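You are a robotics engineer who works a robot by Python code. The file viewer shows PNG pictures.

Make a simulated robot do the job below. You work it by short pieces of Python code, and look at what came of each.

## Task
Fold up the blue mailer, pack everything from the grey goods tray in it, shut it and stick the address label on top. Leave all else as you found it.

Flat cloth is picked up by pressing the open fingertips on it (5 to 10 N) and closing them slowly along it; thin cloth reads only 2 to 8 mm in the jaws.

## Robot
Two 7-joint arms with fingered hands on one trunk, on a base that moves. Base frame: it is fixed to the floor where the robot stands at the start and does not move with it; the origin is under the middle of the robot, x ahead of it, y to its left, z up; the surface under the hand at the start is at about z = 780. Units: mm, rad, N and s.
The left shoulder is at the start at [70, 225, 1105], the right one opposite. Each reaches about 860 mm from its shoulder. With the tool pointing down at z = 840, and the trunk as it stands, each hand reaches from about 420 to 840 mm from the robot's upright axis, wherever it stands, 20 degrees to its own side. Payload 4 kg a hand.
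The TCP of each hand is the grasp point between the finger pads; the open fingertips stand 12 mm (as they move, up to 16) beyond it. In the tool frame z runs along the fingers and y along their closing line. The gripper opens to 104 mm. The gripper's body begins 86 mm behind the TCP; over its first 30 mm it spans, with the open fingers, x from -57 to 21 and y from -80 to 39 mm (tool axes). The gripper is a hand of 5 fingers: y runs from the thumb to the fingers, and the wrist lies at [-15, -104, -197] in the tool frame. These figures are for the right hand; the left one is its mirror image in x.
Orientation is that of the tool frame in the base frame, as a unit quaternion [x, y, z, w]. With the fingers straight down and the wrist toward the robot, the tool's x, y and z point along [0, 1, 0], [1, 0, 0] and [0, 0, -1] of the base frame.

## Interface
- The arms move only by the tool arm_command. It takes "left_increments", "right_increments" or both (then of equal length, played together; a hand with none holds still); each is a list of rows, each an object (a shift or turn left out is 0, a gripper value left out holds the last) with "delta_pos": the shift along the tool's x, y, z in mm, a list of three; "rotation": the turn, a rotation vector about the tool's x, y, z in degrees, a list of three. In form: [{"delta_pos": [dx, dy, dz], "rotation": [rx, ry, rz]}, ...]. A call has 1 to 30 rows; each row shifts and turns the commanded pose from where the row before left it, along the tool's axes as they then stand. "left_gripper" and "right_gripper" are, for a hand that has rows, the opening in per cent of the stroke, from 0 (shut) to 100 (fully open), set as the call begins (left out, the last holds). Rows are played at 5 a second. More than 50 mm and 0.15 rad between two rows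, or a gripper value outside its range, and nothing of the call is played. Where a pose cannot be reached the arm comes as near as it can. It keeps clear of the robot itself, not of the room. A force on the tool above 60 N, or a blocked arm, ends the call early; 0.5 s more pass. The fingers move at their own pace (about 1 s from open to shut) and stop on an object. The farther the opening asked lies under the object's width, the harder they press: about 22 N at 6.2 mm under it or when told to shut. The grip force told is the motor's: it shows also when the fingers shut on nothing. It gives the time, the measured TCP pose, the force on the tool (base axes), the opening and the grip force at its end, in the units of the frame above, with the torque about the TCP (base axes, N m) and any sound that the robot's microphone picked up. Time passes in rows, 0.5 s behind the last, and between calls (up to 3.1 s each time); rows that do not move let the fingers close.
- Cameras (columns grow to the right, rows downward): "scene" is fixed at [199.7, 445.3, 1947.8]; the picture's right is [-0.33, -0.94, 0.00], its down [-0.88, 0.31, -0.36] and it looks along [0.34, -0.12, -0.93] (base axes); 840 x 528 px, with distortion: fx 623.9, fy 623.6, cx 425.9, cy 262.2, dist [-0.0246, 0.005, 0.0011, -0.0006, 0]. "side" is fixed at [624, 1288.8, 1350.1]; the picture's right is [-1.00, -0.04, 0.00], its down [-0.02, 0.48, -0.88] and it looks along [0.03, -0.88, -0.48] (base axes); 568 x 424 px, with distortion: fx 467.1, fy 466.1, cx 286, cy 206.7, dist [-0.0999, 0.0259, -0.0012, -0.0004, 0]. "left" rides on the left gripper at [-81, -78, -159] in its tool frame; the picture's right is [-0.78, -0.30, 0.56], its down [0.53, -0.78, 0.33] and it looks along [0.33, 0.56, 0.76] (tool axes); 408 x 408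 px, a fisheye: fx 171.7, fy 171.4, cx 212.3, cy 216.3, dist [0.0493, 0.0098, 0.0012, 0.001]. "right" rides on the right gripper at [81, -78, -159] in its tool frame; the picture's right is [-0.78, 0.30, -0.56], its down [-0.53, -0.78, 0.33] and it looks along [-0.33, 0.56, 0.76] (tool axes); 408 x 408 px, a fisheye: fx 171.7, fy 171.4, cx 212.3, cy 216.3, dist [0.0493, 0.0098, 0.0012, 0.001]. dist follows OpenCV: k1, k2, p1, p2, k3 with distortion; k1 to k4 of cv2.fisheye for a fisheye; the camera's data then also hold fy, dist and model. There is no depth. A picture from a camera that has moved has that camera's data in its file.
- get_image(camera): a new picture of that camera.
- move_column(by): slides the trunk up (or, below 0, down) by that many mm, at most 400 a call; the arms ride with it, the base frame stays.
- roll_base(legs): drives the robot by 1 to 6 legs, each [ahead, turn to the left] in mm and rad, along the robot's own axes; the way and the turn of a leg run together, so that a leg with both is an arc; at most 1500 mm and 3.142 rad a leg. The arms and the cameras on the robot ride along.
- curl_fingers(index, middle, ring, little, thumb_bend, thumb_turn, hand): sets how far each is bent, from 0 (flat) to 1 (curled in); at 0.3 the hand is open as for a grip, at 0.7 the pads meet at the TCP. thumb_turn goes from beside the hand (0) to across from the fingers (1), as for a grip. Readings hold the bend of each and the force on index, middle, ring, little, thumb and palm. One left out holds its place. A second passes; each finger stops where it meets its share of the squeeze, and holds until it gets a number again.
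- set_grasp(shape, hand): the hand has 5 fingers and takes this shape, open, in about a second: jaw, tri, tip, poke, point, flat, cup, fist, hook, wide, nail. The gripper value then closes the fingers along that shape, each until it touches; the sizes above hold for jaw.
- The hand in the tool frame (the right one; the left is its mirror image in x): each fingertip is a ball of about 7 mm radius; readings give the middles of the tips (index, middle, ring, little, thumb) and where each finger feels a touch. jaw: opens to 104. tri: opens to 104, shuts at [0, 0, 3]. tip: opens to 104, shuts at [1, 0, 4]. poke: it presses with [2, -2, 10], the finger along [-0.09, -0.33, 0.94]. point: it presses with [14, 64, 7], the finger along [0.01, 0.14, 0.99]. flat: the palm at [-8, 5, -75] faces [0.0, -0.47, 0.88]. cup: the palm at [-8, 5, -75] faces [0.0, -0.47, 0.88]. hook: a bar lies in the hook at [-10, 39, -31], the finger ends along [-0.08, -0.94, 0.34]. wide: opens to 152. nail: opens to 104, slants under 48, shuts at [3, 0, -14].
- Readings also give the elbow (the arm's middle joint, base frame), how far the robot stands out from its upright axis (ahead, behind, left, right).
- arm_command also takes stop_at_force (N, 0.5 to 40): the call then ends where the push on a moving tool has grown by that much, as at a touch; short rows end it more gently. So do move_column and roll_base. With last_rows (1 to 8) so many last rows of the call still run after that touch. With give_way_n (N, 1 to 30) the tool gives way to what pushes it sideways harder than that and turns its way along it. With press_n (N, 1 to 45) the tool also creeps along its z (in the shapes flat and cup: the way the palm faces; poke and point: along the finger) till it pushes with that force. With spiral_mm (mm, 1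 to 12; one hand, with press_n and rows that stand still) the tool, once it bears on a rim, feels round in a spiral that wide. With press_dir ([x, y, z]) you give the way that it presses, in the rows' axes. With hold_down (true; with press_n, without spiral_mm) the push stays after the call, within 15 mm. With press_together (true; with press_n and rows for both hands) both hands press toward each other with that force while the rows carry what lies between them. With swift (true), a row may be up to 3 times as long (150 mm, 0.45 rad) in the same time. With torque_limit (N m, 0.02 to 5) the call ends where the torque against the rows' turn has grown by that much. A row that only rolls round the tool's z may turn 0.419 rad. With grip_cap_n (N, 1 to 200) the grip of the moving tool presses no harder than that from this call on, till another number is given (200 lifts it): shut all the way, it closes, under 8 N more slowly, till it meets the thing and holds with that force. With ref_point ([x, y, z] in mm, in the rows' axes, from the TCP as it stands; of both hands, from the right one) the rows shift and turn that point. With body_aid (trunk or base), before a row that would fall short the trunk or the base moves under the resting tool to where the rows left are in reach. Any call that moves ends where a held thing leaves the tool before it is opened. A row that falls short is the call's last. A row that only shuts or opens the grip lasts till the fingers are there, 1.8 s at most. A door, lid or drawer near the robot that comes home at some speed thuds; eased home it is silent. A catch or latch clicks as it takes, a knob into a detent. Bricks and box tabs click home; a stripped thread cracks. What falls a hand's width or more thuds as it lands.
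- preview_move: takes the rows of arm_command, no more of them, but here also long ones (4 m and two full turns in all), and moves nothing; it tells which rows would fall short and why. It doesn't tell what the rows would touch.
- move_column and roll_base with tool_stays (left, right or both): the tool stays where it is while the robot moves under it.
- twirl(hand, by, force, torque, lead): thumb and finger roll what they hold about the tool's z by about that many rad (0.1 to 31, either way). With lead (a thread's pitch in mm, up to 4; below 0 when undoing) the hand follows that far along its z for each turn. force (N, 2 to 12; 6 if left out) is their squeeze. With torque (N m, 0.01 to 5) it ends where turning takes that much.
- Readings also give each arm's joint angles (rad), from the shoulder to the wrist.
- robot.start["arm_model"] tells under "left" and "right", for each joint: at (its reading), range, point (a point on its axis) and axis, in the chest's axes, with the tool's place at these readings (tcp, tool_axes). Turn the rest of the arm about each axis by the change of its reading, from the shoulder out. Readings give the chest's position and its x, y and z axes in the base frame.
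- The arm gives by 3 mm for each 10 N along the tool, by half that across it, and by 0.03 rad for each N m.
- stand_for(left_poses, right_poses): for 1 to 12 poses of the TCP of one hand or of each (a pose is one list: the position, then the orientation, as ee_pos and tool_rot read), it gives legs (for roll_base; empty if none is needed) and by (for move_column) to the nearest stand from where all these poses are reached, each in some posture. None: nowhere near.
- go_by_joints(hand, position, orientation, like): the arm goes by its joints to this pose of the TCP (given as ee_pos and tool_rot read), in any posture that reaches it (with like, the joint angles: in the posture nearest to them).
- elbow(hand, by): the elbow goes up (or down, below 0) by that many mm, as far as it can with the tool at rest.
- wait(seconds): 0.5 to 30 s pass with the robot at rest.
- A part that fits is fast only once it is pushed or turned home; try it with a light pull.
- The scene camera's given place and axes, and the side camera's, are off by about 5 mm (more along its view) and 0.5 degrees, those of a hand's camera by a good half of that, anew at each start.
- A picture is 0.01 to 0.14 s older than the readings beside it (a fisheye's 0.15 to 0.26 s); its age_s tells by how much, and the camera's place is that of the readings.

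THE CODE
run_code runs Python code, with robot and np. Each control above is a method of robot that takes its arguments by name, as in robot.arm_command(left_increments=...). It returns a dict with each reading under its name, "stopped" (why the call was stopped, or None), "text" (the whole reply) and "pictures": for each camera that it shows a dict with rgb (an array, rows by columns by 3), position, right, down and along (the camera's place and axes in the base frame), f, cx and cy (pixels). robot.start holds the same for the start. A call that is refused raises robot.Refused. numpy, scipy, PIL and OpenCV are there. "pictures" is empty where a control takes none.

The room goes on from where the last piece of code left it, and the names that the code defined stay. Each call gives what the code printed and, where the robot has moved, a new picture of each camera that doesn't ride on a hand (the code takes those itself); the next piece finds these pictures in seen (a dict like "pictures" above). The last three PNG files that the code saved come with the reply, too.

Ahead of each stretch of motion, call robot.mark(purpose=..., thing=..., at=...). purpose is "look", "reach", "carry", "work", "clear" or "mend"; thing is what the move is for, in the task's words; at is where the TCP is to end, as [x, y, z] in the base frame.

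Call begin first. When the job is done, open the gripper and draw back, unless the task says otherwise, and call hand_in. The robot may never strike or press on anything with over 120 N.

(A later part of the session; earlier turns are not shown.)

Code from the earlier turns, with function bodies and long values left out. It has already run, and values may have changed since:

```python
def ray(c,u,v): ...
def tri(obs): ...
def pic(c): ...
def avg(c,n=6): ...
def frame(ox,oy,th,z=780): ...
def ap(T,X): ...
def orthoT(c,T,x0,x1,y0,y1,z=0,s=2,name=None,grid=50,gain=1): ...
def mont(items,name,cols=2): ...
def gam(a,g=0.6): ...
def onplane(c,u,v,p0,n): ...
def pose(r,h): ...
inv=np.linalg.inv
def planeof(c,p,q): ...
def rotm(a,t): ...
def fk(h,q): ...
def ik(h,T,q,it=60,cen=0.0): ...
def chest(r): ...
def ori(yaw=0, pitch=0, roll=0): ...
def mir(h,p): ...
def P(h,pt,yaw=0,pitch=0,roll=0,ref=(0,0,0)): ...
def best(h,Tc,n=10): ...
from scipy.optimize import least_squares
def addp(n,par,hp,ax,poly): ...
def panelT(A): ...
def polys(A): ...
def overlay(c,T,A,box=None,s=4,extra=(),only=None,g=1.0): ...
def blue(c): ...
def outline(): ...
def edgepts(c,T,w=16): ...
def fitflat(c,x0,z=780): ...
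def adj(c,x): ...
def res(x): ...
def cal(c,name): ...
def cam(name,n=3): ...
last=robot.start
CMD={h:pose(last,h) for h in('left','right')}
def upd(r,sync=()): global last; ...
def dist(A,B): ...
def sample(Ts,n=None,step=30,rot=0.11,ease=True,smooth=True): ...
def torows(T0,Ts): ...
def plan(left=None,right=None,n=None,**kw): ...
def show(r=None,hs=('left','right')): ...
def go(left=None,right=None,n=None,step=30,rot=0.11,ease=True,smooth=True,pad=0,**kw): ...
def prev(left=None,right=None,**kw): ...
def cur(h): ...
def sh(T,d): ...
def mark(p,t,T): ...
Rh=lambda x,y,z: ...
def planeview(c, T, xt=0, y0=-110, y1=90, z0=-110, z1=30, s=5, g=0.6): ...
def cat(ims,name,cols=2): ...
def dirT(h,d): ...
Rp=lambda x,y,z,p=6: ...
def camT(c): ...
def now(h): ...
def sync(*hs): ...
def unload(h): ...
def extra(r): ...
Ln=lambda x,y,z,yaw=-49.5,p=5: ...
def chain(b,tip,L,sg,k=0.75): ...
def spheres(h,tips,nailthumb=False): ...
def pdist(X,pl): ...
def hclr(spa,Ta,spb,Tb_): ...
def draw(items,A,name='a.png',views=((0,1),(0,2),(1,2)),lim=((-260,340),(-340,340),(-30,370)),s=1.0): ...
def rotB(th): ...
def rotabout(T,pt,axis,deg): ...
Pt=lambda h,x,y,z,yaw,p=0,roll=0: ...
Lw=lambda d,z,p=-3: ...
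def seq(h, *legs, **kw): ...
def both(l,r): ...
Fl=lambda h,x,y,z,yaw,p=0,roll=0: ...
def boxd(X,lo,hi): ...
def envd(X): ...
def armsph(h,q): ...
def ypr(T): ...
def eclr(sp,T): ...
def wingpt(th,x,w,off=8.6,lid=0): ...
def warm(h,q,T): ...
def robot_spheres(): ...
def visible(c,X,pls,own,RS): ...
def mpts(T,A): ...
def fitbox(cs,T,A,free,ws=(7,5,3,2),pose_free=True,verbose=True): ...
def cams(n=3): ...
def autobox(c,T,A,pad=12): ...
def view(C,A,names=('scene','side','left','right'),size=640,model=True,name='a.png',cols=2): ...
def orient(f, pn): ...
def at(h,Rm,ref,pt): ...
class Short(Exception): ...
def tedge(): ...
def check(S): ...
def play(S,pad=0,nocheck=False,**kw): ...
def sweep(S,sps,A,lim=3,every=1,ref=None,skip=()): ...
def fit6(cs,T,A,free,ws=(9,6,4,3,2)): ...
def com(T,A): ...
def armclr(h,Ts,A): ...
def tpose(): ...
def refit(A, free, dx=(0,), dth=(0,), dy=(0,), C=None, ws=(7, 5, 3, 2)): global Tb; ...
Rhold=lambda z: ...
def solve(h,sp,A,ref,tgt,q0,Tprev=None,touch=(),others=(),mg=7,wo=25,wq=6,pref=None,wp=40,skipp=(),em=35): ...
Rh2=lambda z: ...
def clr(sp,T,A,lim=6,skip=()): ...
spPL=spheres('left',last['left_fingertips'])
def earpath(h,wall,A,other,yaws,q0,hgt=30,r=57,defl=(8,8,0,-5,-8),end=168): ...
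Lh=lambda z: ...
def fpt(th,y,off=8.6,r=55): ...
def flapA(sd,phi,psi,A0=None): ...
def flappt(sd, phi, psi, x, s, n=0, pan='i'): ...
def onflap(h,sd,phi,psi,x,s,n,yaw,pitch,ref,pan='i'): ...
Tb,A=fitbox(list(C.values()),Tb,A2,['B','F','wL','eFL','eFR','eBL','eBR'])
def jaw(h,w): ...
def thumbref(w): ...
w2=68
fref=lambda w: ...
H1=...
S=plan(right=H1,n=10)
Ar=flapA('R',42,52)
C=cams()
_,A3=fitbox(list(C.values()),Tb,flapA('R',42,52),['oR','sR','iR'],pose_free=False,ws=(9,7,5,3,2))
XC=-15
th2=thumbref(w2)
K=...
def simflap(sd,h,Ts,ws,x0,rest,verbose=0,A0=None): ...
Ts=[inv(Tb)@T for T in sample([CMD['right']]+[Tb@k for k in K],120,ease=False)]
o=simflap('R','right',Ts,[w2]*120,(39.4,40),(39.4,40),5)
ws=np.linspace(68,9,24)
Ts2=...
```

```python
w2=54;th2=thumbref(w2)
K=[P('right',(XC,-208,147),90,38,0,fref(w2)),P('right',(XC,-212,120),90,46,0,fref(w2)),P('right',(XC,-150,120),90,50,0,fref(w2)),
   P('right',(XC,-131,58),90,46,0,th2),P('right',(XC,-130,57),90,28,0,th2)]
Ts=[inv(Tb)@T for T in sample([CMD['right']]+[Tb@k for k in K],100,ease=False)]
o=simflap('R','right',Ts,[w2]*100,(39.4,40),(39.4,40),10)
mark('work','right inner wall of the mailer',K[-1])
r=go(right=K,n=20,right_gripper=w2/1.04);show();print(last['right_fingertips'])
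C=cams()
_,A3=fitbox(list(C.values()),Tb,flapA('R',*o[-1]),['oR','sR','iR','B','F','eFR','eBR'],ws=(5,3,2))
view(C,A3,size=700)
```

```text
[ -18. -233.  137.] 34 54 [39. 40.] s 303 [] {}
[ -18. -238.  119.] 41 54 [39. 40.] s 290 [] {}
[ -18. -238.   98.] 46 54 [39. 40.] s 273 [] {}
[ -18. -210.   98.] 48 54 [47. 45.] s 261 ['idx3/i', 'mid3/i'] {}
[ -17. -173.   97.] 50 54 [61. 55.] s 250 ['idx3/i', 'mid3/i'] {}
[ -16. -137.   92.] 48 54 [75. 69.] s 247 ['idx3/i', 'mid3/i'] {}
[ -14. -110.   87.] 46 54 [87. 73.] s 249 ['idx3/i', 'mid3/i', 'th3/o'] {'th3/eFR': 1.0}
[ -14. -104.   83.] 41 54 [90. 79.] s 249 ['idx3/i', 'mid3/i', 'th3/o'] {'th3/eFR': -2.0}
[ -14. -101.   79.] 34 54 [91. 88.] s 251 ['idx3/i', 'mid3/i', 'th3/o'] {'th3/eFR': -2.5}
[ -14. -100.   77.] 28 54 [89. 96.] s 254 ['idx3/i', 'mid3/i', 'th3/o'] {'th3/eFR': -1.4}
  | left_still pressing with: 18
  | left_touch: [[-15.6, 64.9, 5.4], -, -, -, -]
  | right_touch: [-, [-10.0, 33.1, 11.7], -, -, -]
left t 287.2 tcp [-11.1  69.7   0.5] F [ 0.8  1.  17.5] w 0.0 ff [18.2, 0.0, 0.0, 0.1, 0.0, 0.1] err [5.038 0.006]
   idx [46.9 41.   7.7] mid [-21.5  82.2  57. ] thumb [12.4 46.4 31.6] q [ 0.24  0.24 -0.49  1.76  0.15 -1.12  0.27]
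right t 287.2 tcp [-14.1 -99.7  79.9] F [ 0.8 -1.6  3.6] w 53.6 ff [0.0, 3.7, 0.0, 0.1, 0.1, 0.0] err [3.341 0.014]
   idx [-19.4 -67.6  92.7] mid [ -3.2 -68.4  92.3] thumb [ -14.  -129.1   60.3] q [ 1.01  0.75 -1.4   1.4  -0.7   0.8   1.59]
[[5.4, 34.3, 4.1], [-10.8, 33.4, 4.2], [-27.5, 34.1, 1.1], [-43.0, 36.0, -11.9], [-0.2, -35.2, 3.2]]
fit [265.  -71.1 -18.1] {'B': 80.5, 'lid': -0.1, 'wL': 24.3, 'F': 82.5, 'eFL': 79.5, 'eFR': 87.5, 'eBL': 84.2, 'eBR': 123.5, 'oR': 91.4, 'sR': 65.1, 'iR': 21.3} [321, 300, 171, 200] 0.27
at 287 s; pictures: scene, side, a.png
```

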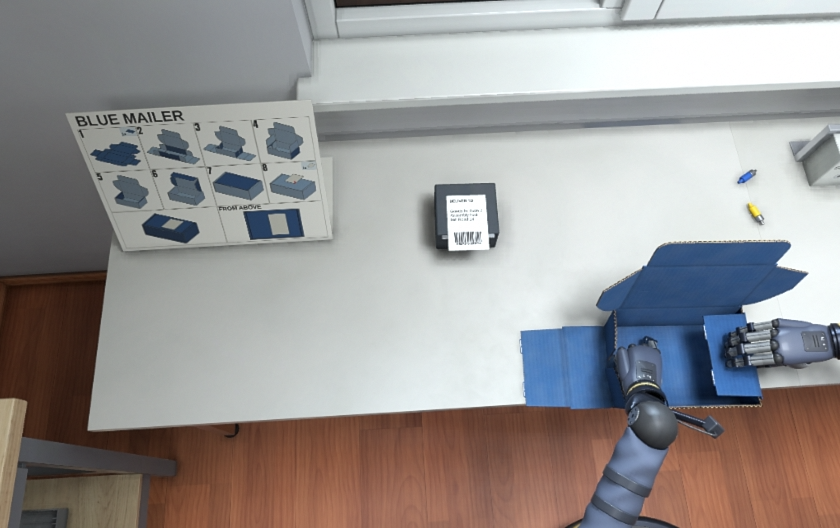

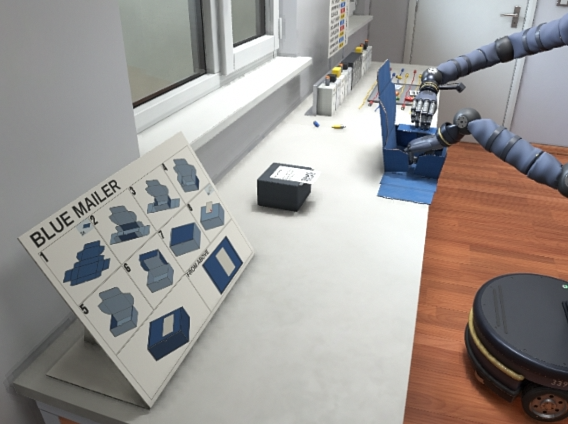

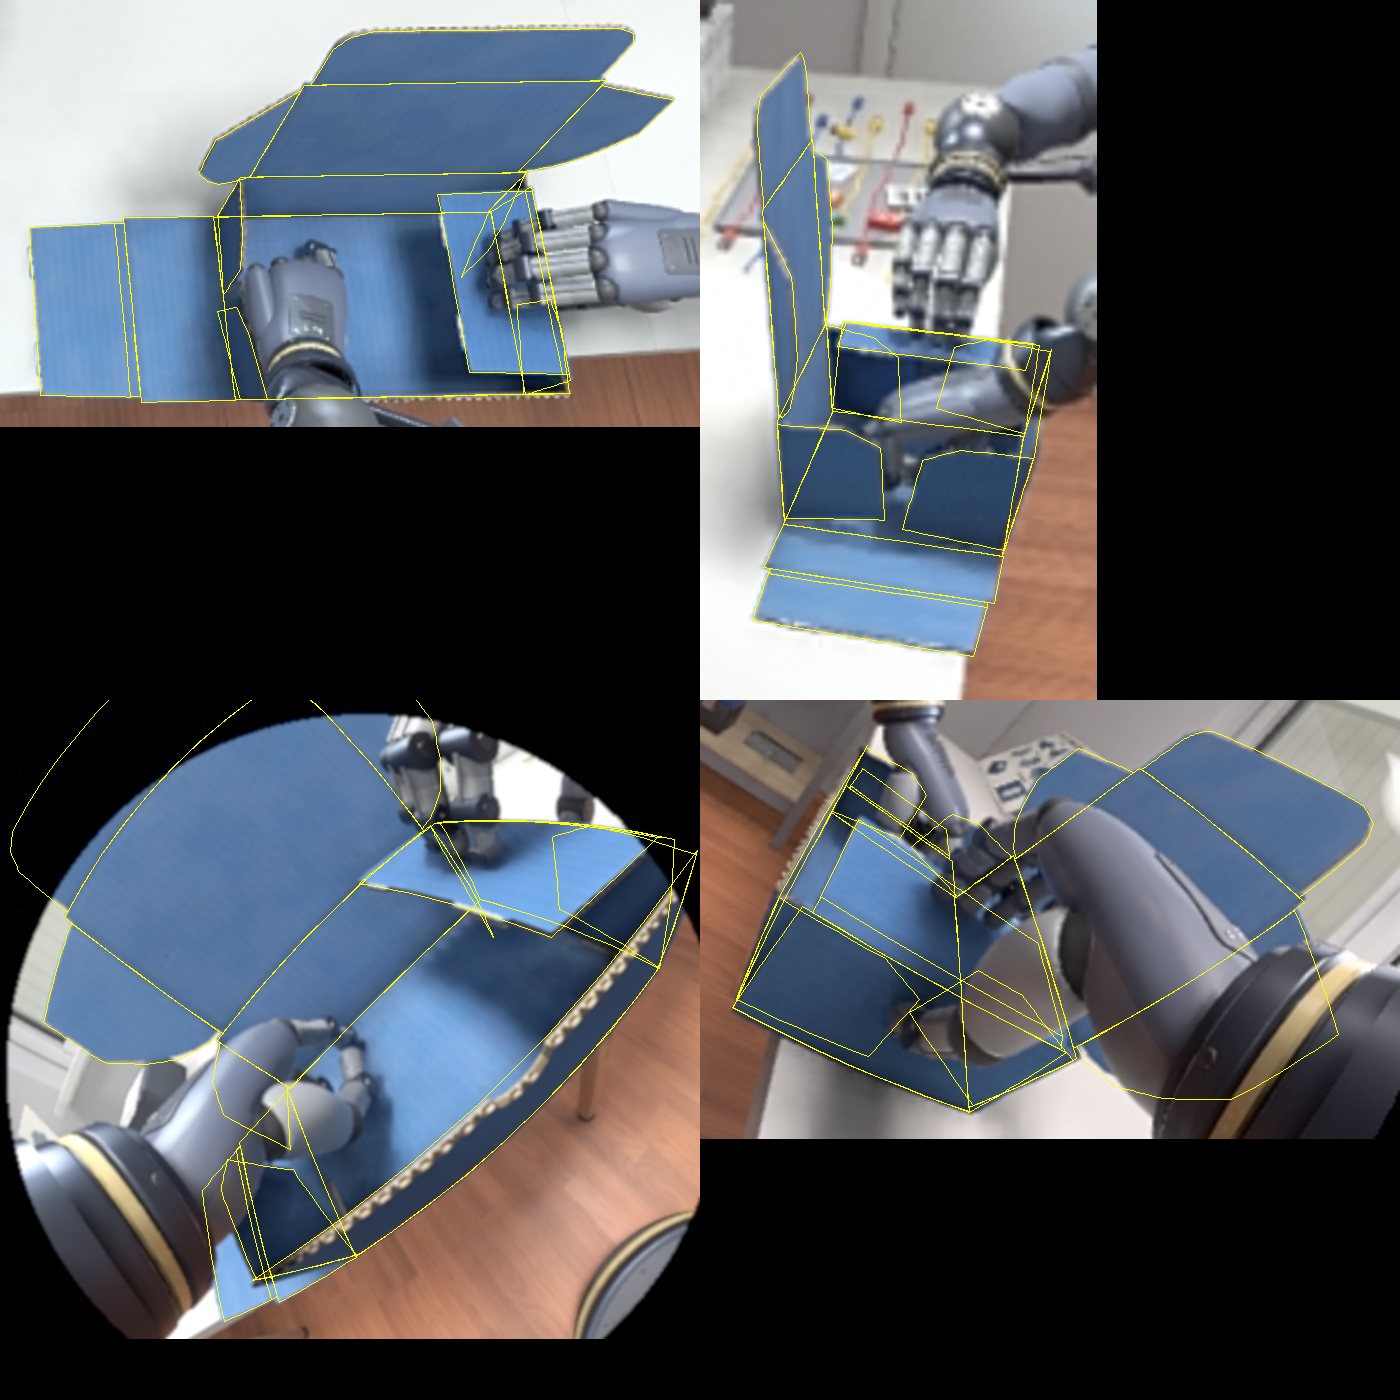

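```python
K=[P('right',(XC,-130.5,54),90,10,0,th2),P('right',(XC,-131,49),90,-7,0,th2)]
r=go(right=K,n=9);show();print(last['right_fingertips'])
C=cams()
_,A3=fitbox(list(C.values()),Tb,flapA('R',91,135),['oR','sR','iR','B','F'],ws=(7,5,3,2))
view(C,A3,size=700)
```

```text
| left_still pressing with: 18
  | left_touch: [[-15.7, 65.7, 5.1], -, -, -, -]
  | right_touch: [[6.5, 30.5, 8.7], [-10.7, 33.4, 11.3], [-30.8, 29.9, 7.8], -, [-0.1, -30.1, 3.0]]
left t 289.4 tcp [-11.4  69.4   0.3] F [ 1.3 -1.1 17.3] w 96.0 ff [17.3, 0.0, 0.0, 0.1, 0.1, 0.0] err [5.109e+00 4.000e-03]
   idx [46.6 40.7  7.4] mid [-21.7  81.8  56.9] thumb [12.1 46.1 31.3] q [ 0.24  0.24 -0.49  1.76  0.16 -1.13  0.27]
right t 289.4 tcp [-13.4 -93.5  53.5] F [-0.8  0.1  9.6] w 54.3 ff [2.5, 5.5, 1.5, 0.0, 4.4, 0.0] err [5.99  0.016]
   idx [-19.6 -61.3  45.9] mid [ -2.6 -60.2  46.8] thumb [ -13.2 -128.9   54.1] q [ 1.45  0.54 -1.9   1.47 -1.24  0.74  2.35]
[[6.2, 32.9, 4.0], [-10.8, 33.9, 3.1], [-26.7, 30.1, 1.5], [-43.1, 32.0, -13.3], [-0.2, -35.2, 3.2]]
fit [264.9 -70.8 -18.2] {'B': 81.1, 'lid': -0.1, 'wL': 24.3, 'F': 82.5, 'eFL': 79.5, 'eFR': 85.9, 'eBL': 84.2, 'eBR': 93.1, 'oR': 90.2, 'sR': 59.1, 'iR': 70.2} [323, 300, 148, 161] 0.28
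at 289 s; pictures: scene, side, a.png
```

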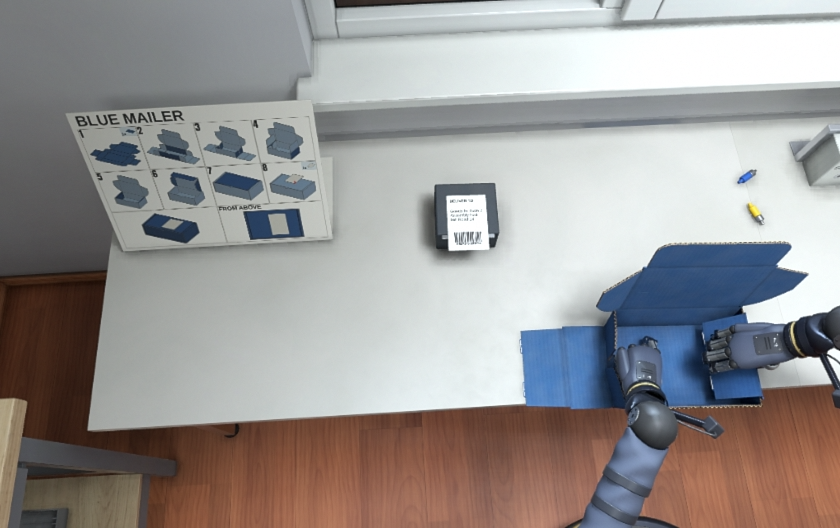

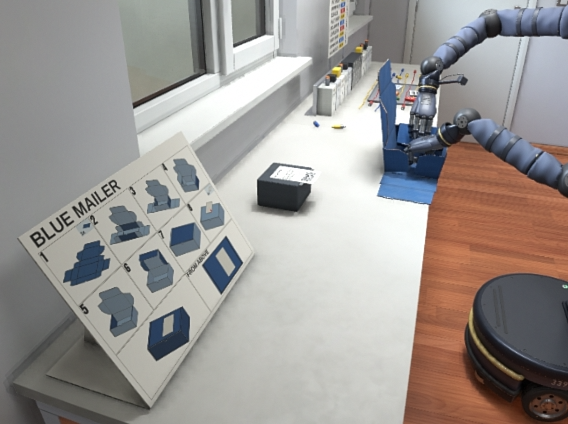

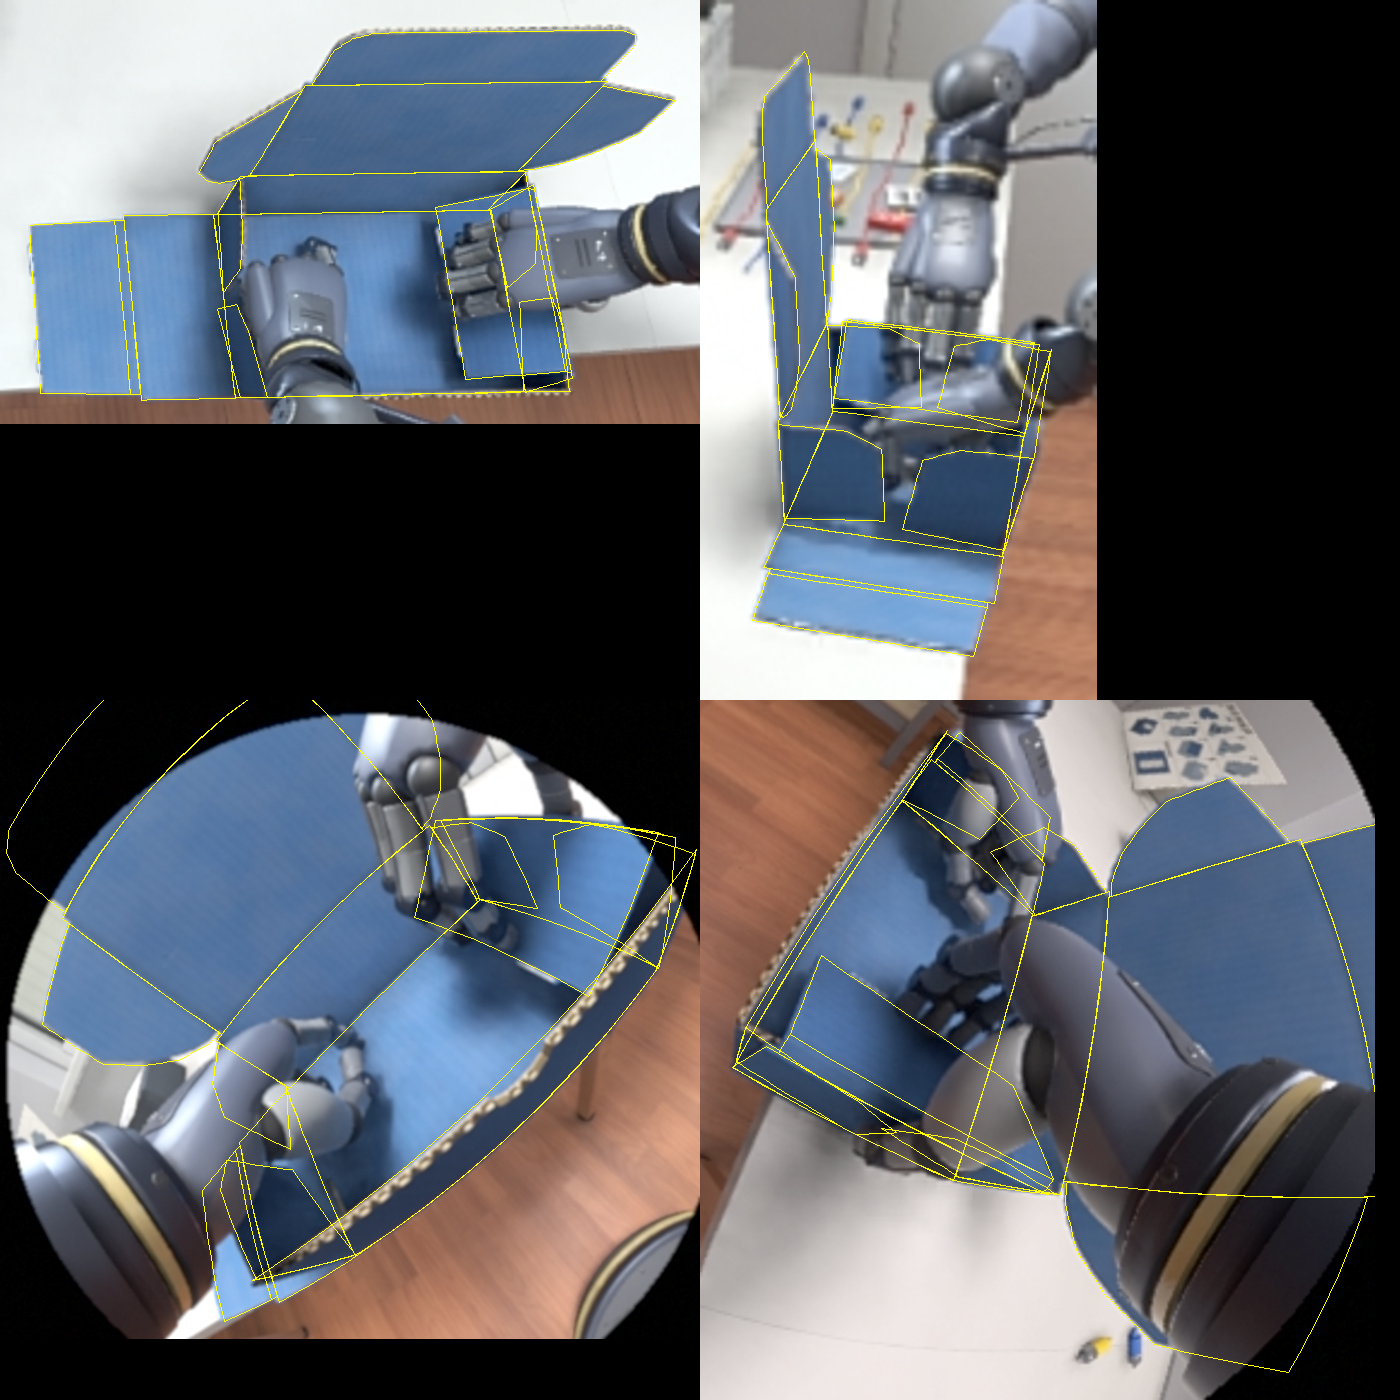

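```python
r=go(right=[P('right',(XC,-130.5,37),90,-8,0,thumbref(31))],n=4,right_gripper=31/1.04,grip_cap_n=20);show(hs=('right',));print(last['right_fingertips'])
C=cams()
_,A3=fitbox(list(C.values()),Tb,flapA('R',91,152),['oR','sR','iR','B','F'],ws=(7,5,3,2))
view(C,A3,size=700)
```

```text
| left_still pressing with: 18
  | left_touch: [[-15.7, 66.0, 4.2], -, -, -, -]
  | right_touch: [[7.3, 33.3, 9.5], [-11.0, 33.6, 10.0], [-31.0, 31.5, 7.8], -, [0.2, -25.5, 2.2]]
left t 290.5 tcp [-12.2  70.7  -0.5] F [ 2.  -1.  17.8] w 96.0 ff [17.5, 0.0, 0.0, 0.0, 0.0, 0.0] err [4.351 0.006]
   idx [45.7 42.   6.7] mid [-22.6  83.2  56. ] thumb [11.2 47.4 30.6] q [ 0.24  0.23 -0.49  1.76  0.15 -1.12  0.27]
right t 290.5 tcp [-13.8 -97.6  50.3] F [-0.9  7.2 19.7] w 52.5 ff [6.3, 9.4, 4.3, 0.1, 2.2, 0.1] err [0. 0.]
   idx [-19.6 -64.9  42.7] mid [ -2.  -62.7  45. ] thumb [ -13.9 -130.2   50.7] q [ 1.44  0.55 -1.9   1.47 -1.24  0.74  2.33]
Traceback (most recent call last):
  File "code94", line 1, in <module>
    r=go(right=[P('right',(XC,-130.5,37),90,-8,0,thumbref(31))],n=4,right_gripper=31/1.04,grip_cap_n=20);show(hs=('right',));print(last['right_fingertips'])
  File "code10", line 90, in go
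    return play(plan(left,right,n,step=step,rot=rot,ease=ease,smooth=smooth),pad,**kw)
  File "code44", line 11, in play
    return _play(S,pad,**kw)
  File "code43", line 13, in play
    if short or(r['stopped'] and 'stop_at_force' not in kw):show(r);raise Short(r['stopped'] or 'fell short')
                                                                    ^^^^^^^^^^^^^^^^^^^^^^^^^^^^^^^^^^^^^^^^^
Short: fell short
at 291 s; pictures: scene, side
```

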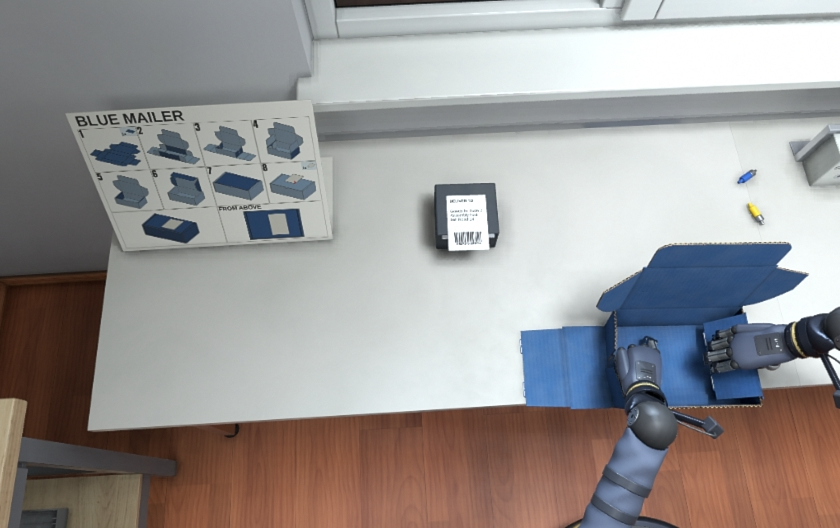

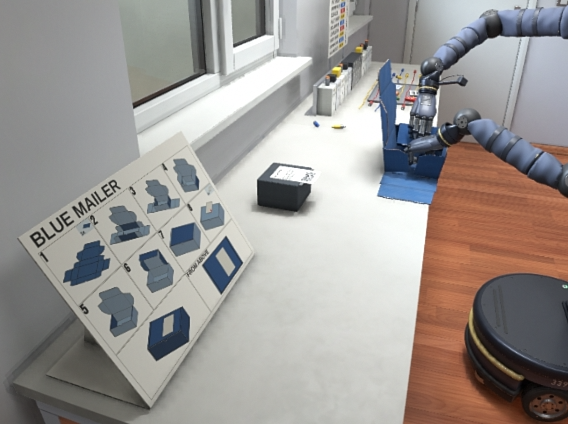

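```python
CMD['right']=Tb@P('right',(XC,-130.5,37),90,-8,0,thumbref(31))
print(last['text'][:1500])
C=cams(6)
_,A3=fitbox(list(C.values()),Tb,flapA('R',91,132),['oR','sR','iR','B','F'],ws=(5,3,2))
a=overlay(C['scene'],Tb,None,(690,295,790,415),7,g=.5);b=overlay(C['left'],Tb,None,(220,40,400,200),5,g=.5);c=overlay(C['right'],Tb,None,(60,130,260,320),4.4,g=.45);d=overlay(C['side'],Tb,None,(380,110,460,170),11,g=.45)
cat([a,b,c,d],'a.png',2)
a=overlay(C['scene'],Tb,A3,(690,295,790,415),7,g=.5);b=overlay(C['left'],Tb,A3,(220,40,400,200),5,g=.5);c=overlay(C['right'],Tb,A3,(60,130,260,320),4.4,g=.45);d=overlay(C['side'],Tb,A3,(380,110,460,170),11,g=.45)
cat([a,b,c,d],'b.png',2)
```

```text
time: 290.5
left_ee_pos: [275.4, 0.6, 779.5]
left_tool_rot: [0.873, 0.485, 0.021, 0.049]
left_ft_force: [1.6, -1.6, 17.8]
left_still pressing with: 18
left_wrist_torque: [-0.85, -0.81, 0.03]
left_width: 96.0
left_finger_force: 0.0
left_shape: point
left_bend: [0.29, 1.0, 1.0, 1.0, 0.99, 0.87]
left_finger forces: [17.5, 0.0, 0.0, 0.0, 0.0, 0.0]
left_fingertips: [[-14.2, 63.5, -0.3], [9.1, -7.0, -57.7], [25.1, -9.9, -63.3], [37.0, -10.1, -67.4], [-17.4, 31.4, -27.7]]
left_touch: [[-15.7, 66.0, 4.2], -, -, -, -]
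left_joint angles: [0.241, 0.234, -0.494, 1.756, 0.154, -1.122, 0.269]
left_elbow: [-31.4, 295.8, 894.9]
right_ee_pos: [221.3, -158.7, 830.3]
right_tool_rot: [0.159, 0.986, -0.054, -0.004]
right_ft_force: [1.4, 7.1, 19.7]
right_wrist_torque: [0.62, -0.35, 0.1]
right_width: 52.5
right_finger_force: 4.6
right_shape: jaw
right_bend: [0.49, 0.49, 0.52, 0.53, 0.51, 1.0]
right_finger forces: [6.3, 9.4, 4.3, 0.1, 2.2, 0.1]
right_fingertips: [[5.9, 33.3, 4.0], [-11.7, 35.2, 1.6], [-27.0, 31.5, 0.2], [-43.1, 32.0, -13.3], [0.1, -32.5, 3.1]]
right_touch: [[7.3, 33.3, 9.5], [-11.0, 33.6, 10.0], [-31.0, 31.5, 7.8], -, [0.2, -25.5, 2.2]]
right_joint angles: [1.438, 0.552, -1.901, 1.468, -1.237, 0.735, 2.33]
right_elbow: [-18.9, -407.5, 1159.7]
right joints allow a turn about the tool's z of: [0.349, -5.585]
trunk travel left (down, up): [-700.0, 240.0]
robot x, y, heading: [-265.7, 55.7, -0.262]
stands out: [605.0, 270.0, 362.0, 458.0]
chest position: [-270.0, 56.1, 1206.3]
chest axe
fit [265.2 -70.7 -18.2] {'B': 81.3, 'lid': -0.1, 'wL': 24.3, 'F': 82.9, 'eFL': 79.5, 'eFR': 85.9, 'eBL': 84.2, 'eBR': 93.1, 'oR': 90.2, 'sR': 47.6, 'iR': 84.5} [314, 296, 149, 182] 0.33
at 291 s; pictures: a.png, b.png
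```

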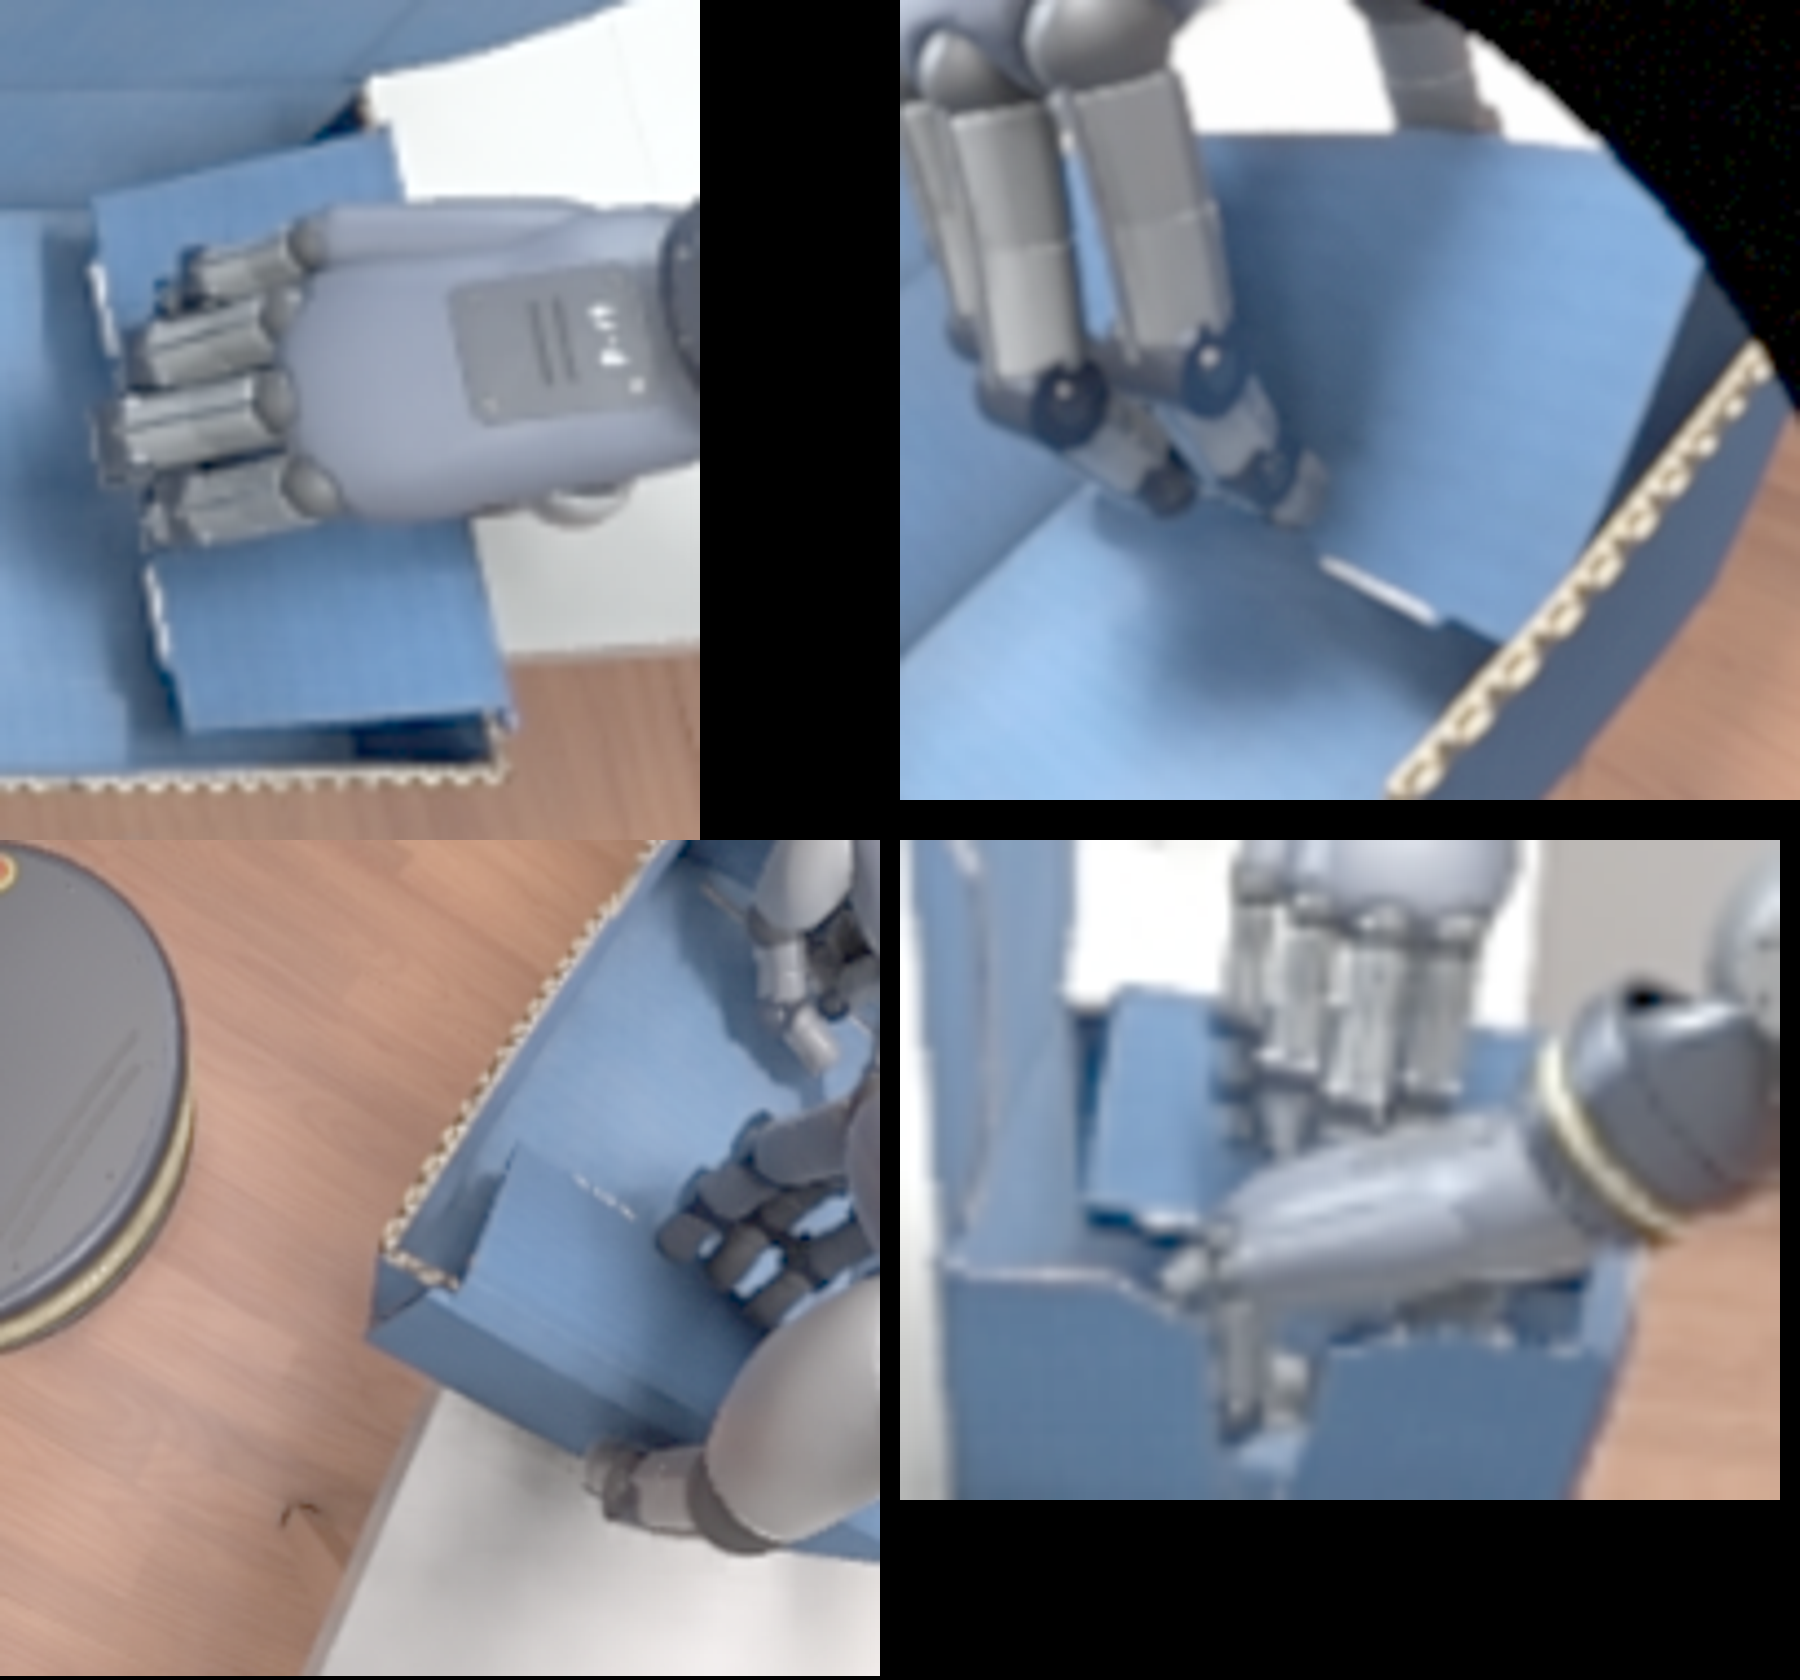

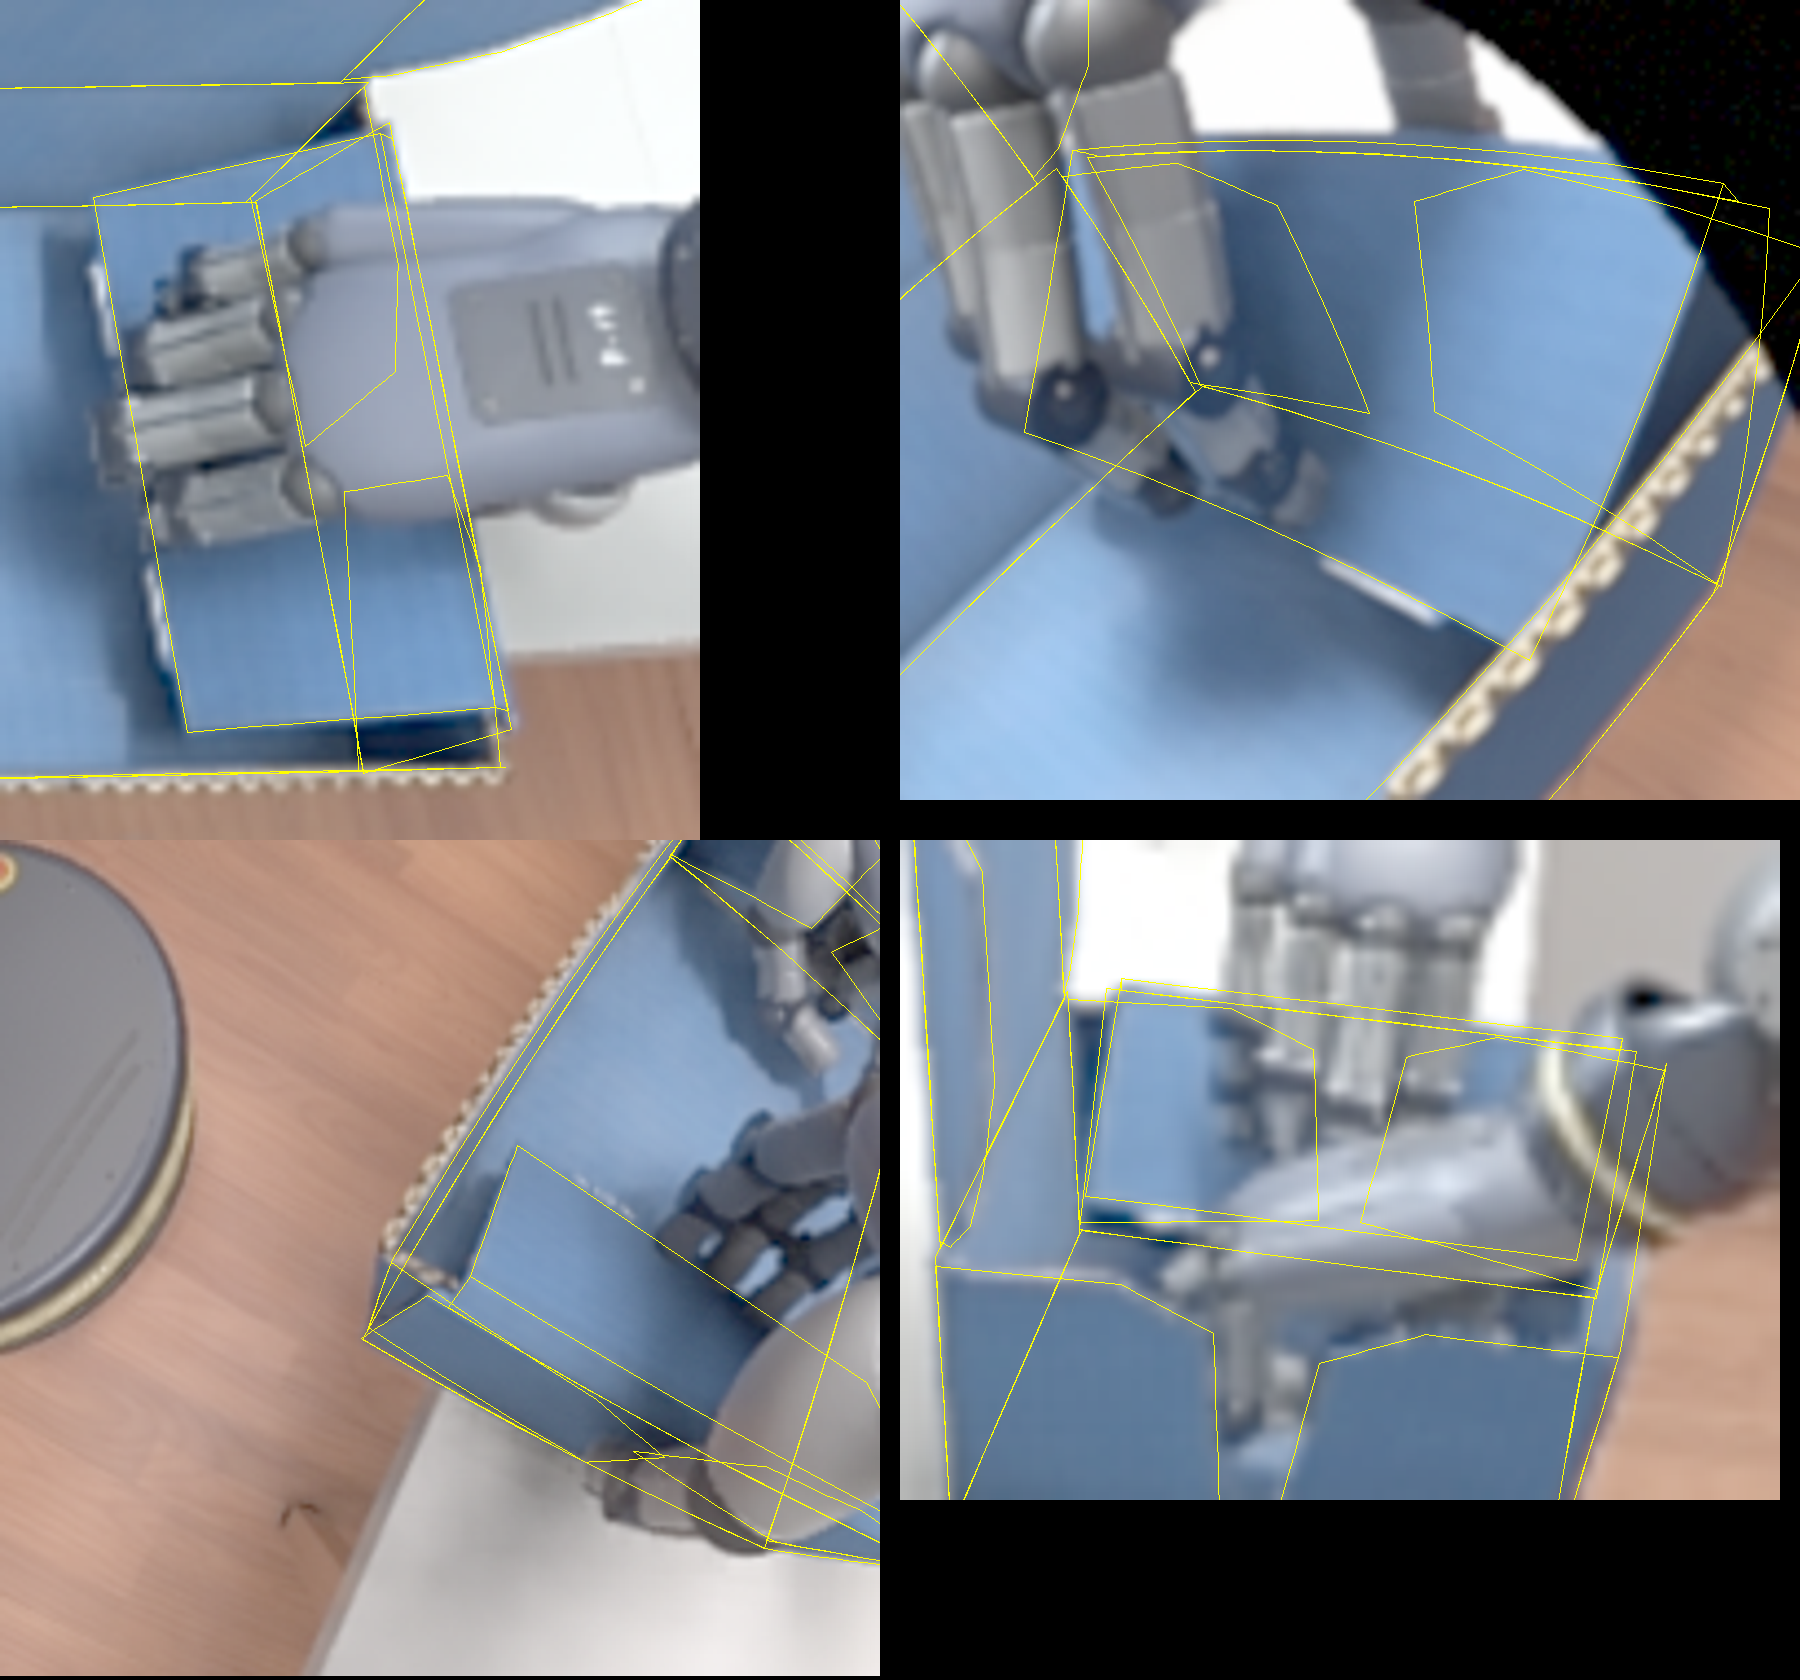

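```python
A={**A,'B':81.3,'F':82.9,'oR':90.2,'sR':47,'iR':85}
def lidpt(B,d,y,n):
    # point d mm up the back wall/lid from the base hinge, n mm behind its mid-plane
    return ap(rotB(B),[77.5+d,y,1.4-n])
spR=spheres('right',last['right_fingertips']);TR=inv(Tb)@pose(last,'right')
yw=-14;pp=18
L1=[Pt('left',44,42,45,yw,0),Pt('left',48,50,150,yw,8),Pt('left',85,58,285,yw,pp),Pt('left',122,60,322,yw,pp),Pt('left',143,60,305,yw,pp),Pt('left',*lidpt(81.3,285,60,17),yw,pp)]
L2=[Pt('left',*lidpt(b,286,60,12),yw,pp) for b in (83,86,89)]
print(ypr(cur('left')))
S=plan(left=L1);print(len(S['left']),check(plan(left=L1+L2)))
sweep(S,{'left':spPL},A,10)
print([hclr(spPL,inv(Tb)@T,spR,TR)[0] for T in S['left']])
for b,T in zip((83,86,89),L2):print(clr(spPL,T,{**A,'B':b},12))
print(armclr('left',S['left'],A))
```

```text
[-14.   6.  -0.]
16 (True, 'every row is in reach')
0 ('left', [-14.0, 71.0, 13.0], {'idx3/base': 6.8, 'lit3/eFL': 9.2, 'lit1/eBL': 8.3, 'lit2/eBL': 9.2}, (10, 'idx3'))
14 ('left', [88.0, 87.0, 275.0], {'idx2/tuck': 4.7, 'idx3/tuck': 4.2}, (285, 'idx3'))
15 ('left', [83.0, 87.0, 263.0], {'idx2/tuck': -5.5, 'idx3/tuck': -5.0}, (274, 'idx3'))
[75, 72, 67, 67, 76, 89, 99, 117, 143, 171, 197, 210, 214, 204, 197, 192]
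{'idx2/tuck': -7.8, 'idx3/tuck': -7.3}
{'idx2/tuck': -7.3, 'idx3/tuck': -6.8}
{'idx2/tuck': -6.5, 'idx3/tuck': -6.0}
[92, 98, 107, 122, 140, 159, 176, 188, 194, 196, 194, 192, 190, 188, 187, 185]
at 291 s; pictures: scene, side
```

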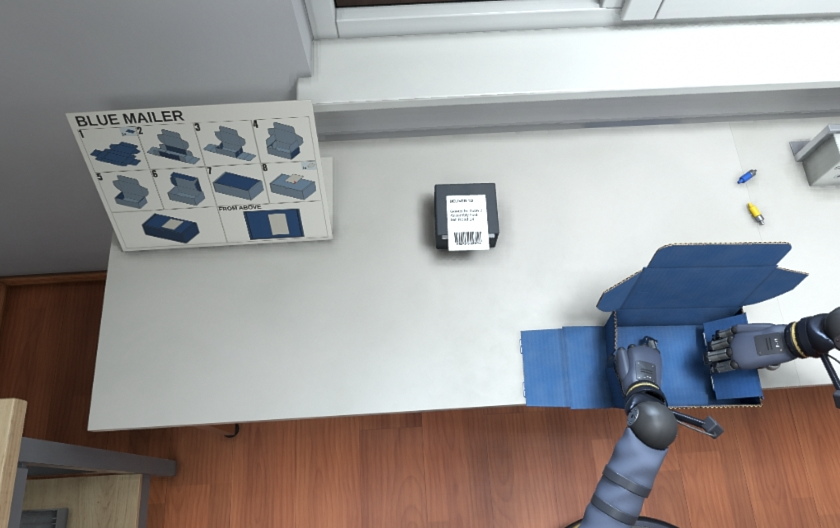

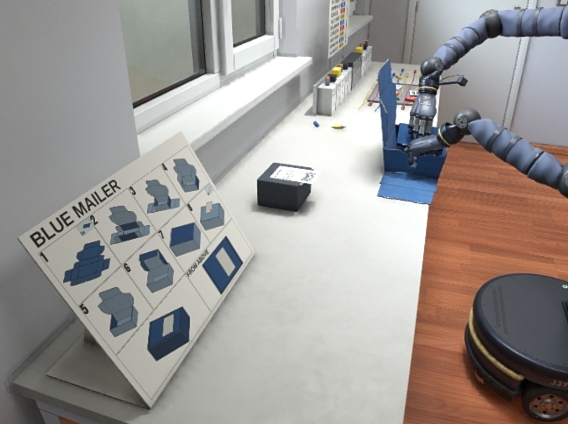

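```python
pp=8
L1=[Pt('left',52,52,170,yw,6),Pt('left',82,58,290,yw,pp),Pt('left',120,60,322,yw,pp),Pt('left',148,60,308,yw,pp),Pt('left',*lidpt(81.3,285,60,27),yw,pp)]
mark('mend','back wall of the mailer',L1[-1])
r=go(left=[Pt('left',44,42,40,yw,6)],n=3);sync('left');show()
R1=[P('right',(XC,-130,54),90,10,0,thumbref(52))]
S=plan(left=L1);print(len(S['left']));sweep(S,{'left':spPL},A,8)
S=both(S['left'],seq('right',(R1,8)))
r=play(S,right_gripper=50);show()
C=cams()
_,A3=fitbox(list(C.values()),Tb,{**A,'sR':45,'iR':65},['oR','sR','iR','B','F','lid'],ws=(7,5,3,2))
view(C,A3,size=700)
```

```text
| right_touch: [[7.6, 33.5, 9.2], [-10.7, 34.6, 10.0], [-31.0, 31.4, 7.5], -, [1.0, -24.7, 2.3]]
left t 292.1 tcp [-10.2  68.2  19.8] F [-0.4 -0.   0.8] w 0.0 ff [0.0, 0.1, 0.0, 0.0, 0.0, 0.1] err [0. 0.]
   idx [48.  39.4 23.9] mid [-18.1  79.5  77. ] thumb [14.6 44.3 49.3] q [ 0.29  0.22 -0.5   1.78  0.16 -1.25  0.27]
right t 292.1 tcp [-12.4 -96.9  51.1] F [-2.6  6.2 19.6] w 52.5 ff [7.2, 9.8, 3.3, 0.0, 2.0, 0.0] err [17.118  0.032]
   idx [-18.2 -64.2  43.5] mid [ -1.1 -61.   45.3] thumb [ -12.5 -129.5   51.5] q [ 1.44  0.56 -1.9   1.47 -1.24  0.74  2.33]
Traceback (most recent call last):
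  File "code97", line 4, in <module>
    r=go(left=[Pt('left',44,42,40,yw,6)],n=3);sync('left');show()
  File "code10", line 90, in go
    return play(plan(left,right,n,step=step,rot=rot,ease=ease,smooth=smooth),pad,**kw)
  File "code44", line 11, in play
    return _play(S,pad,**kw)
  File "code43", line 13, in play
    if short or(r['stopped'] and 'stop_at_force' not in kw):show(r);raise Short(r['stopped'] or 'fell short')
                                                                    ^^^^^^^^^^^^^^^^^^^^^^^^^^^^^^^^^^^^^^^^^
Short: fell short
at 292 s; pictures: scene, side
```

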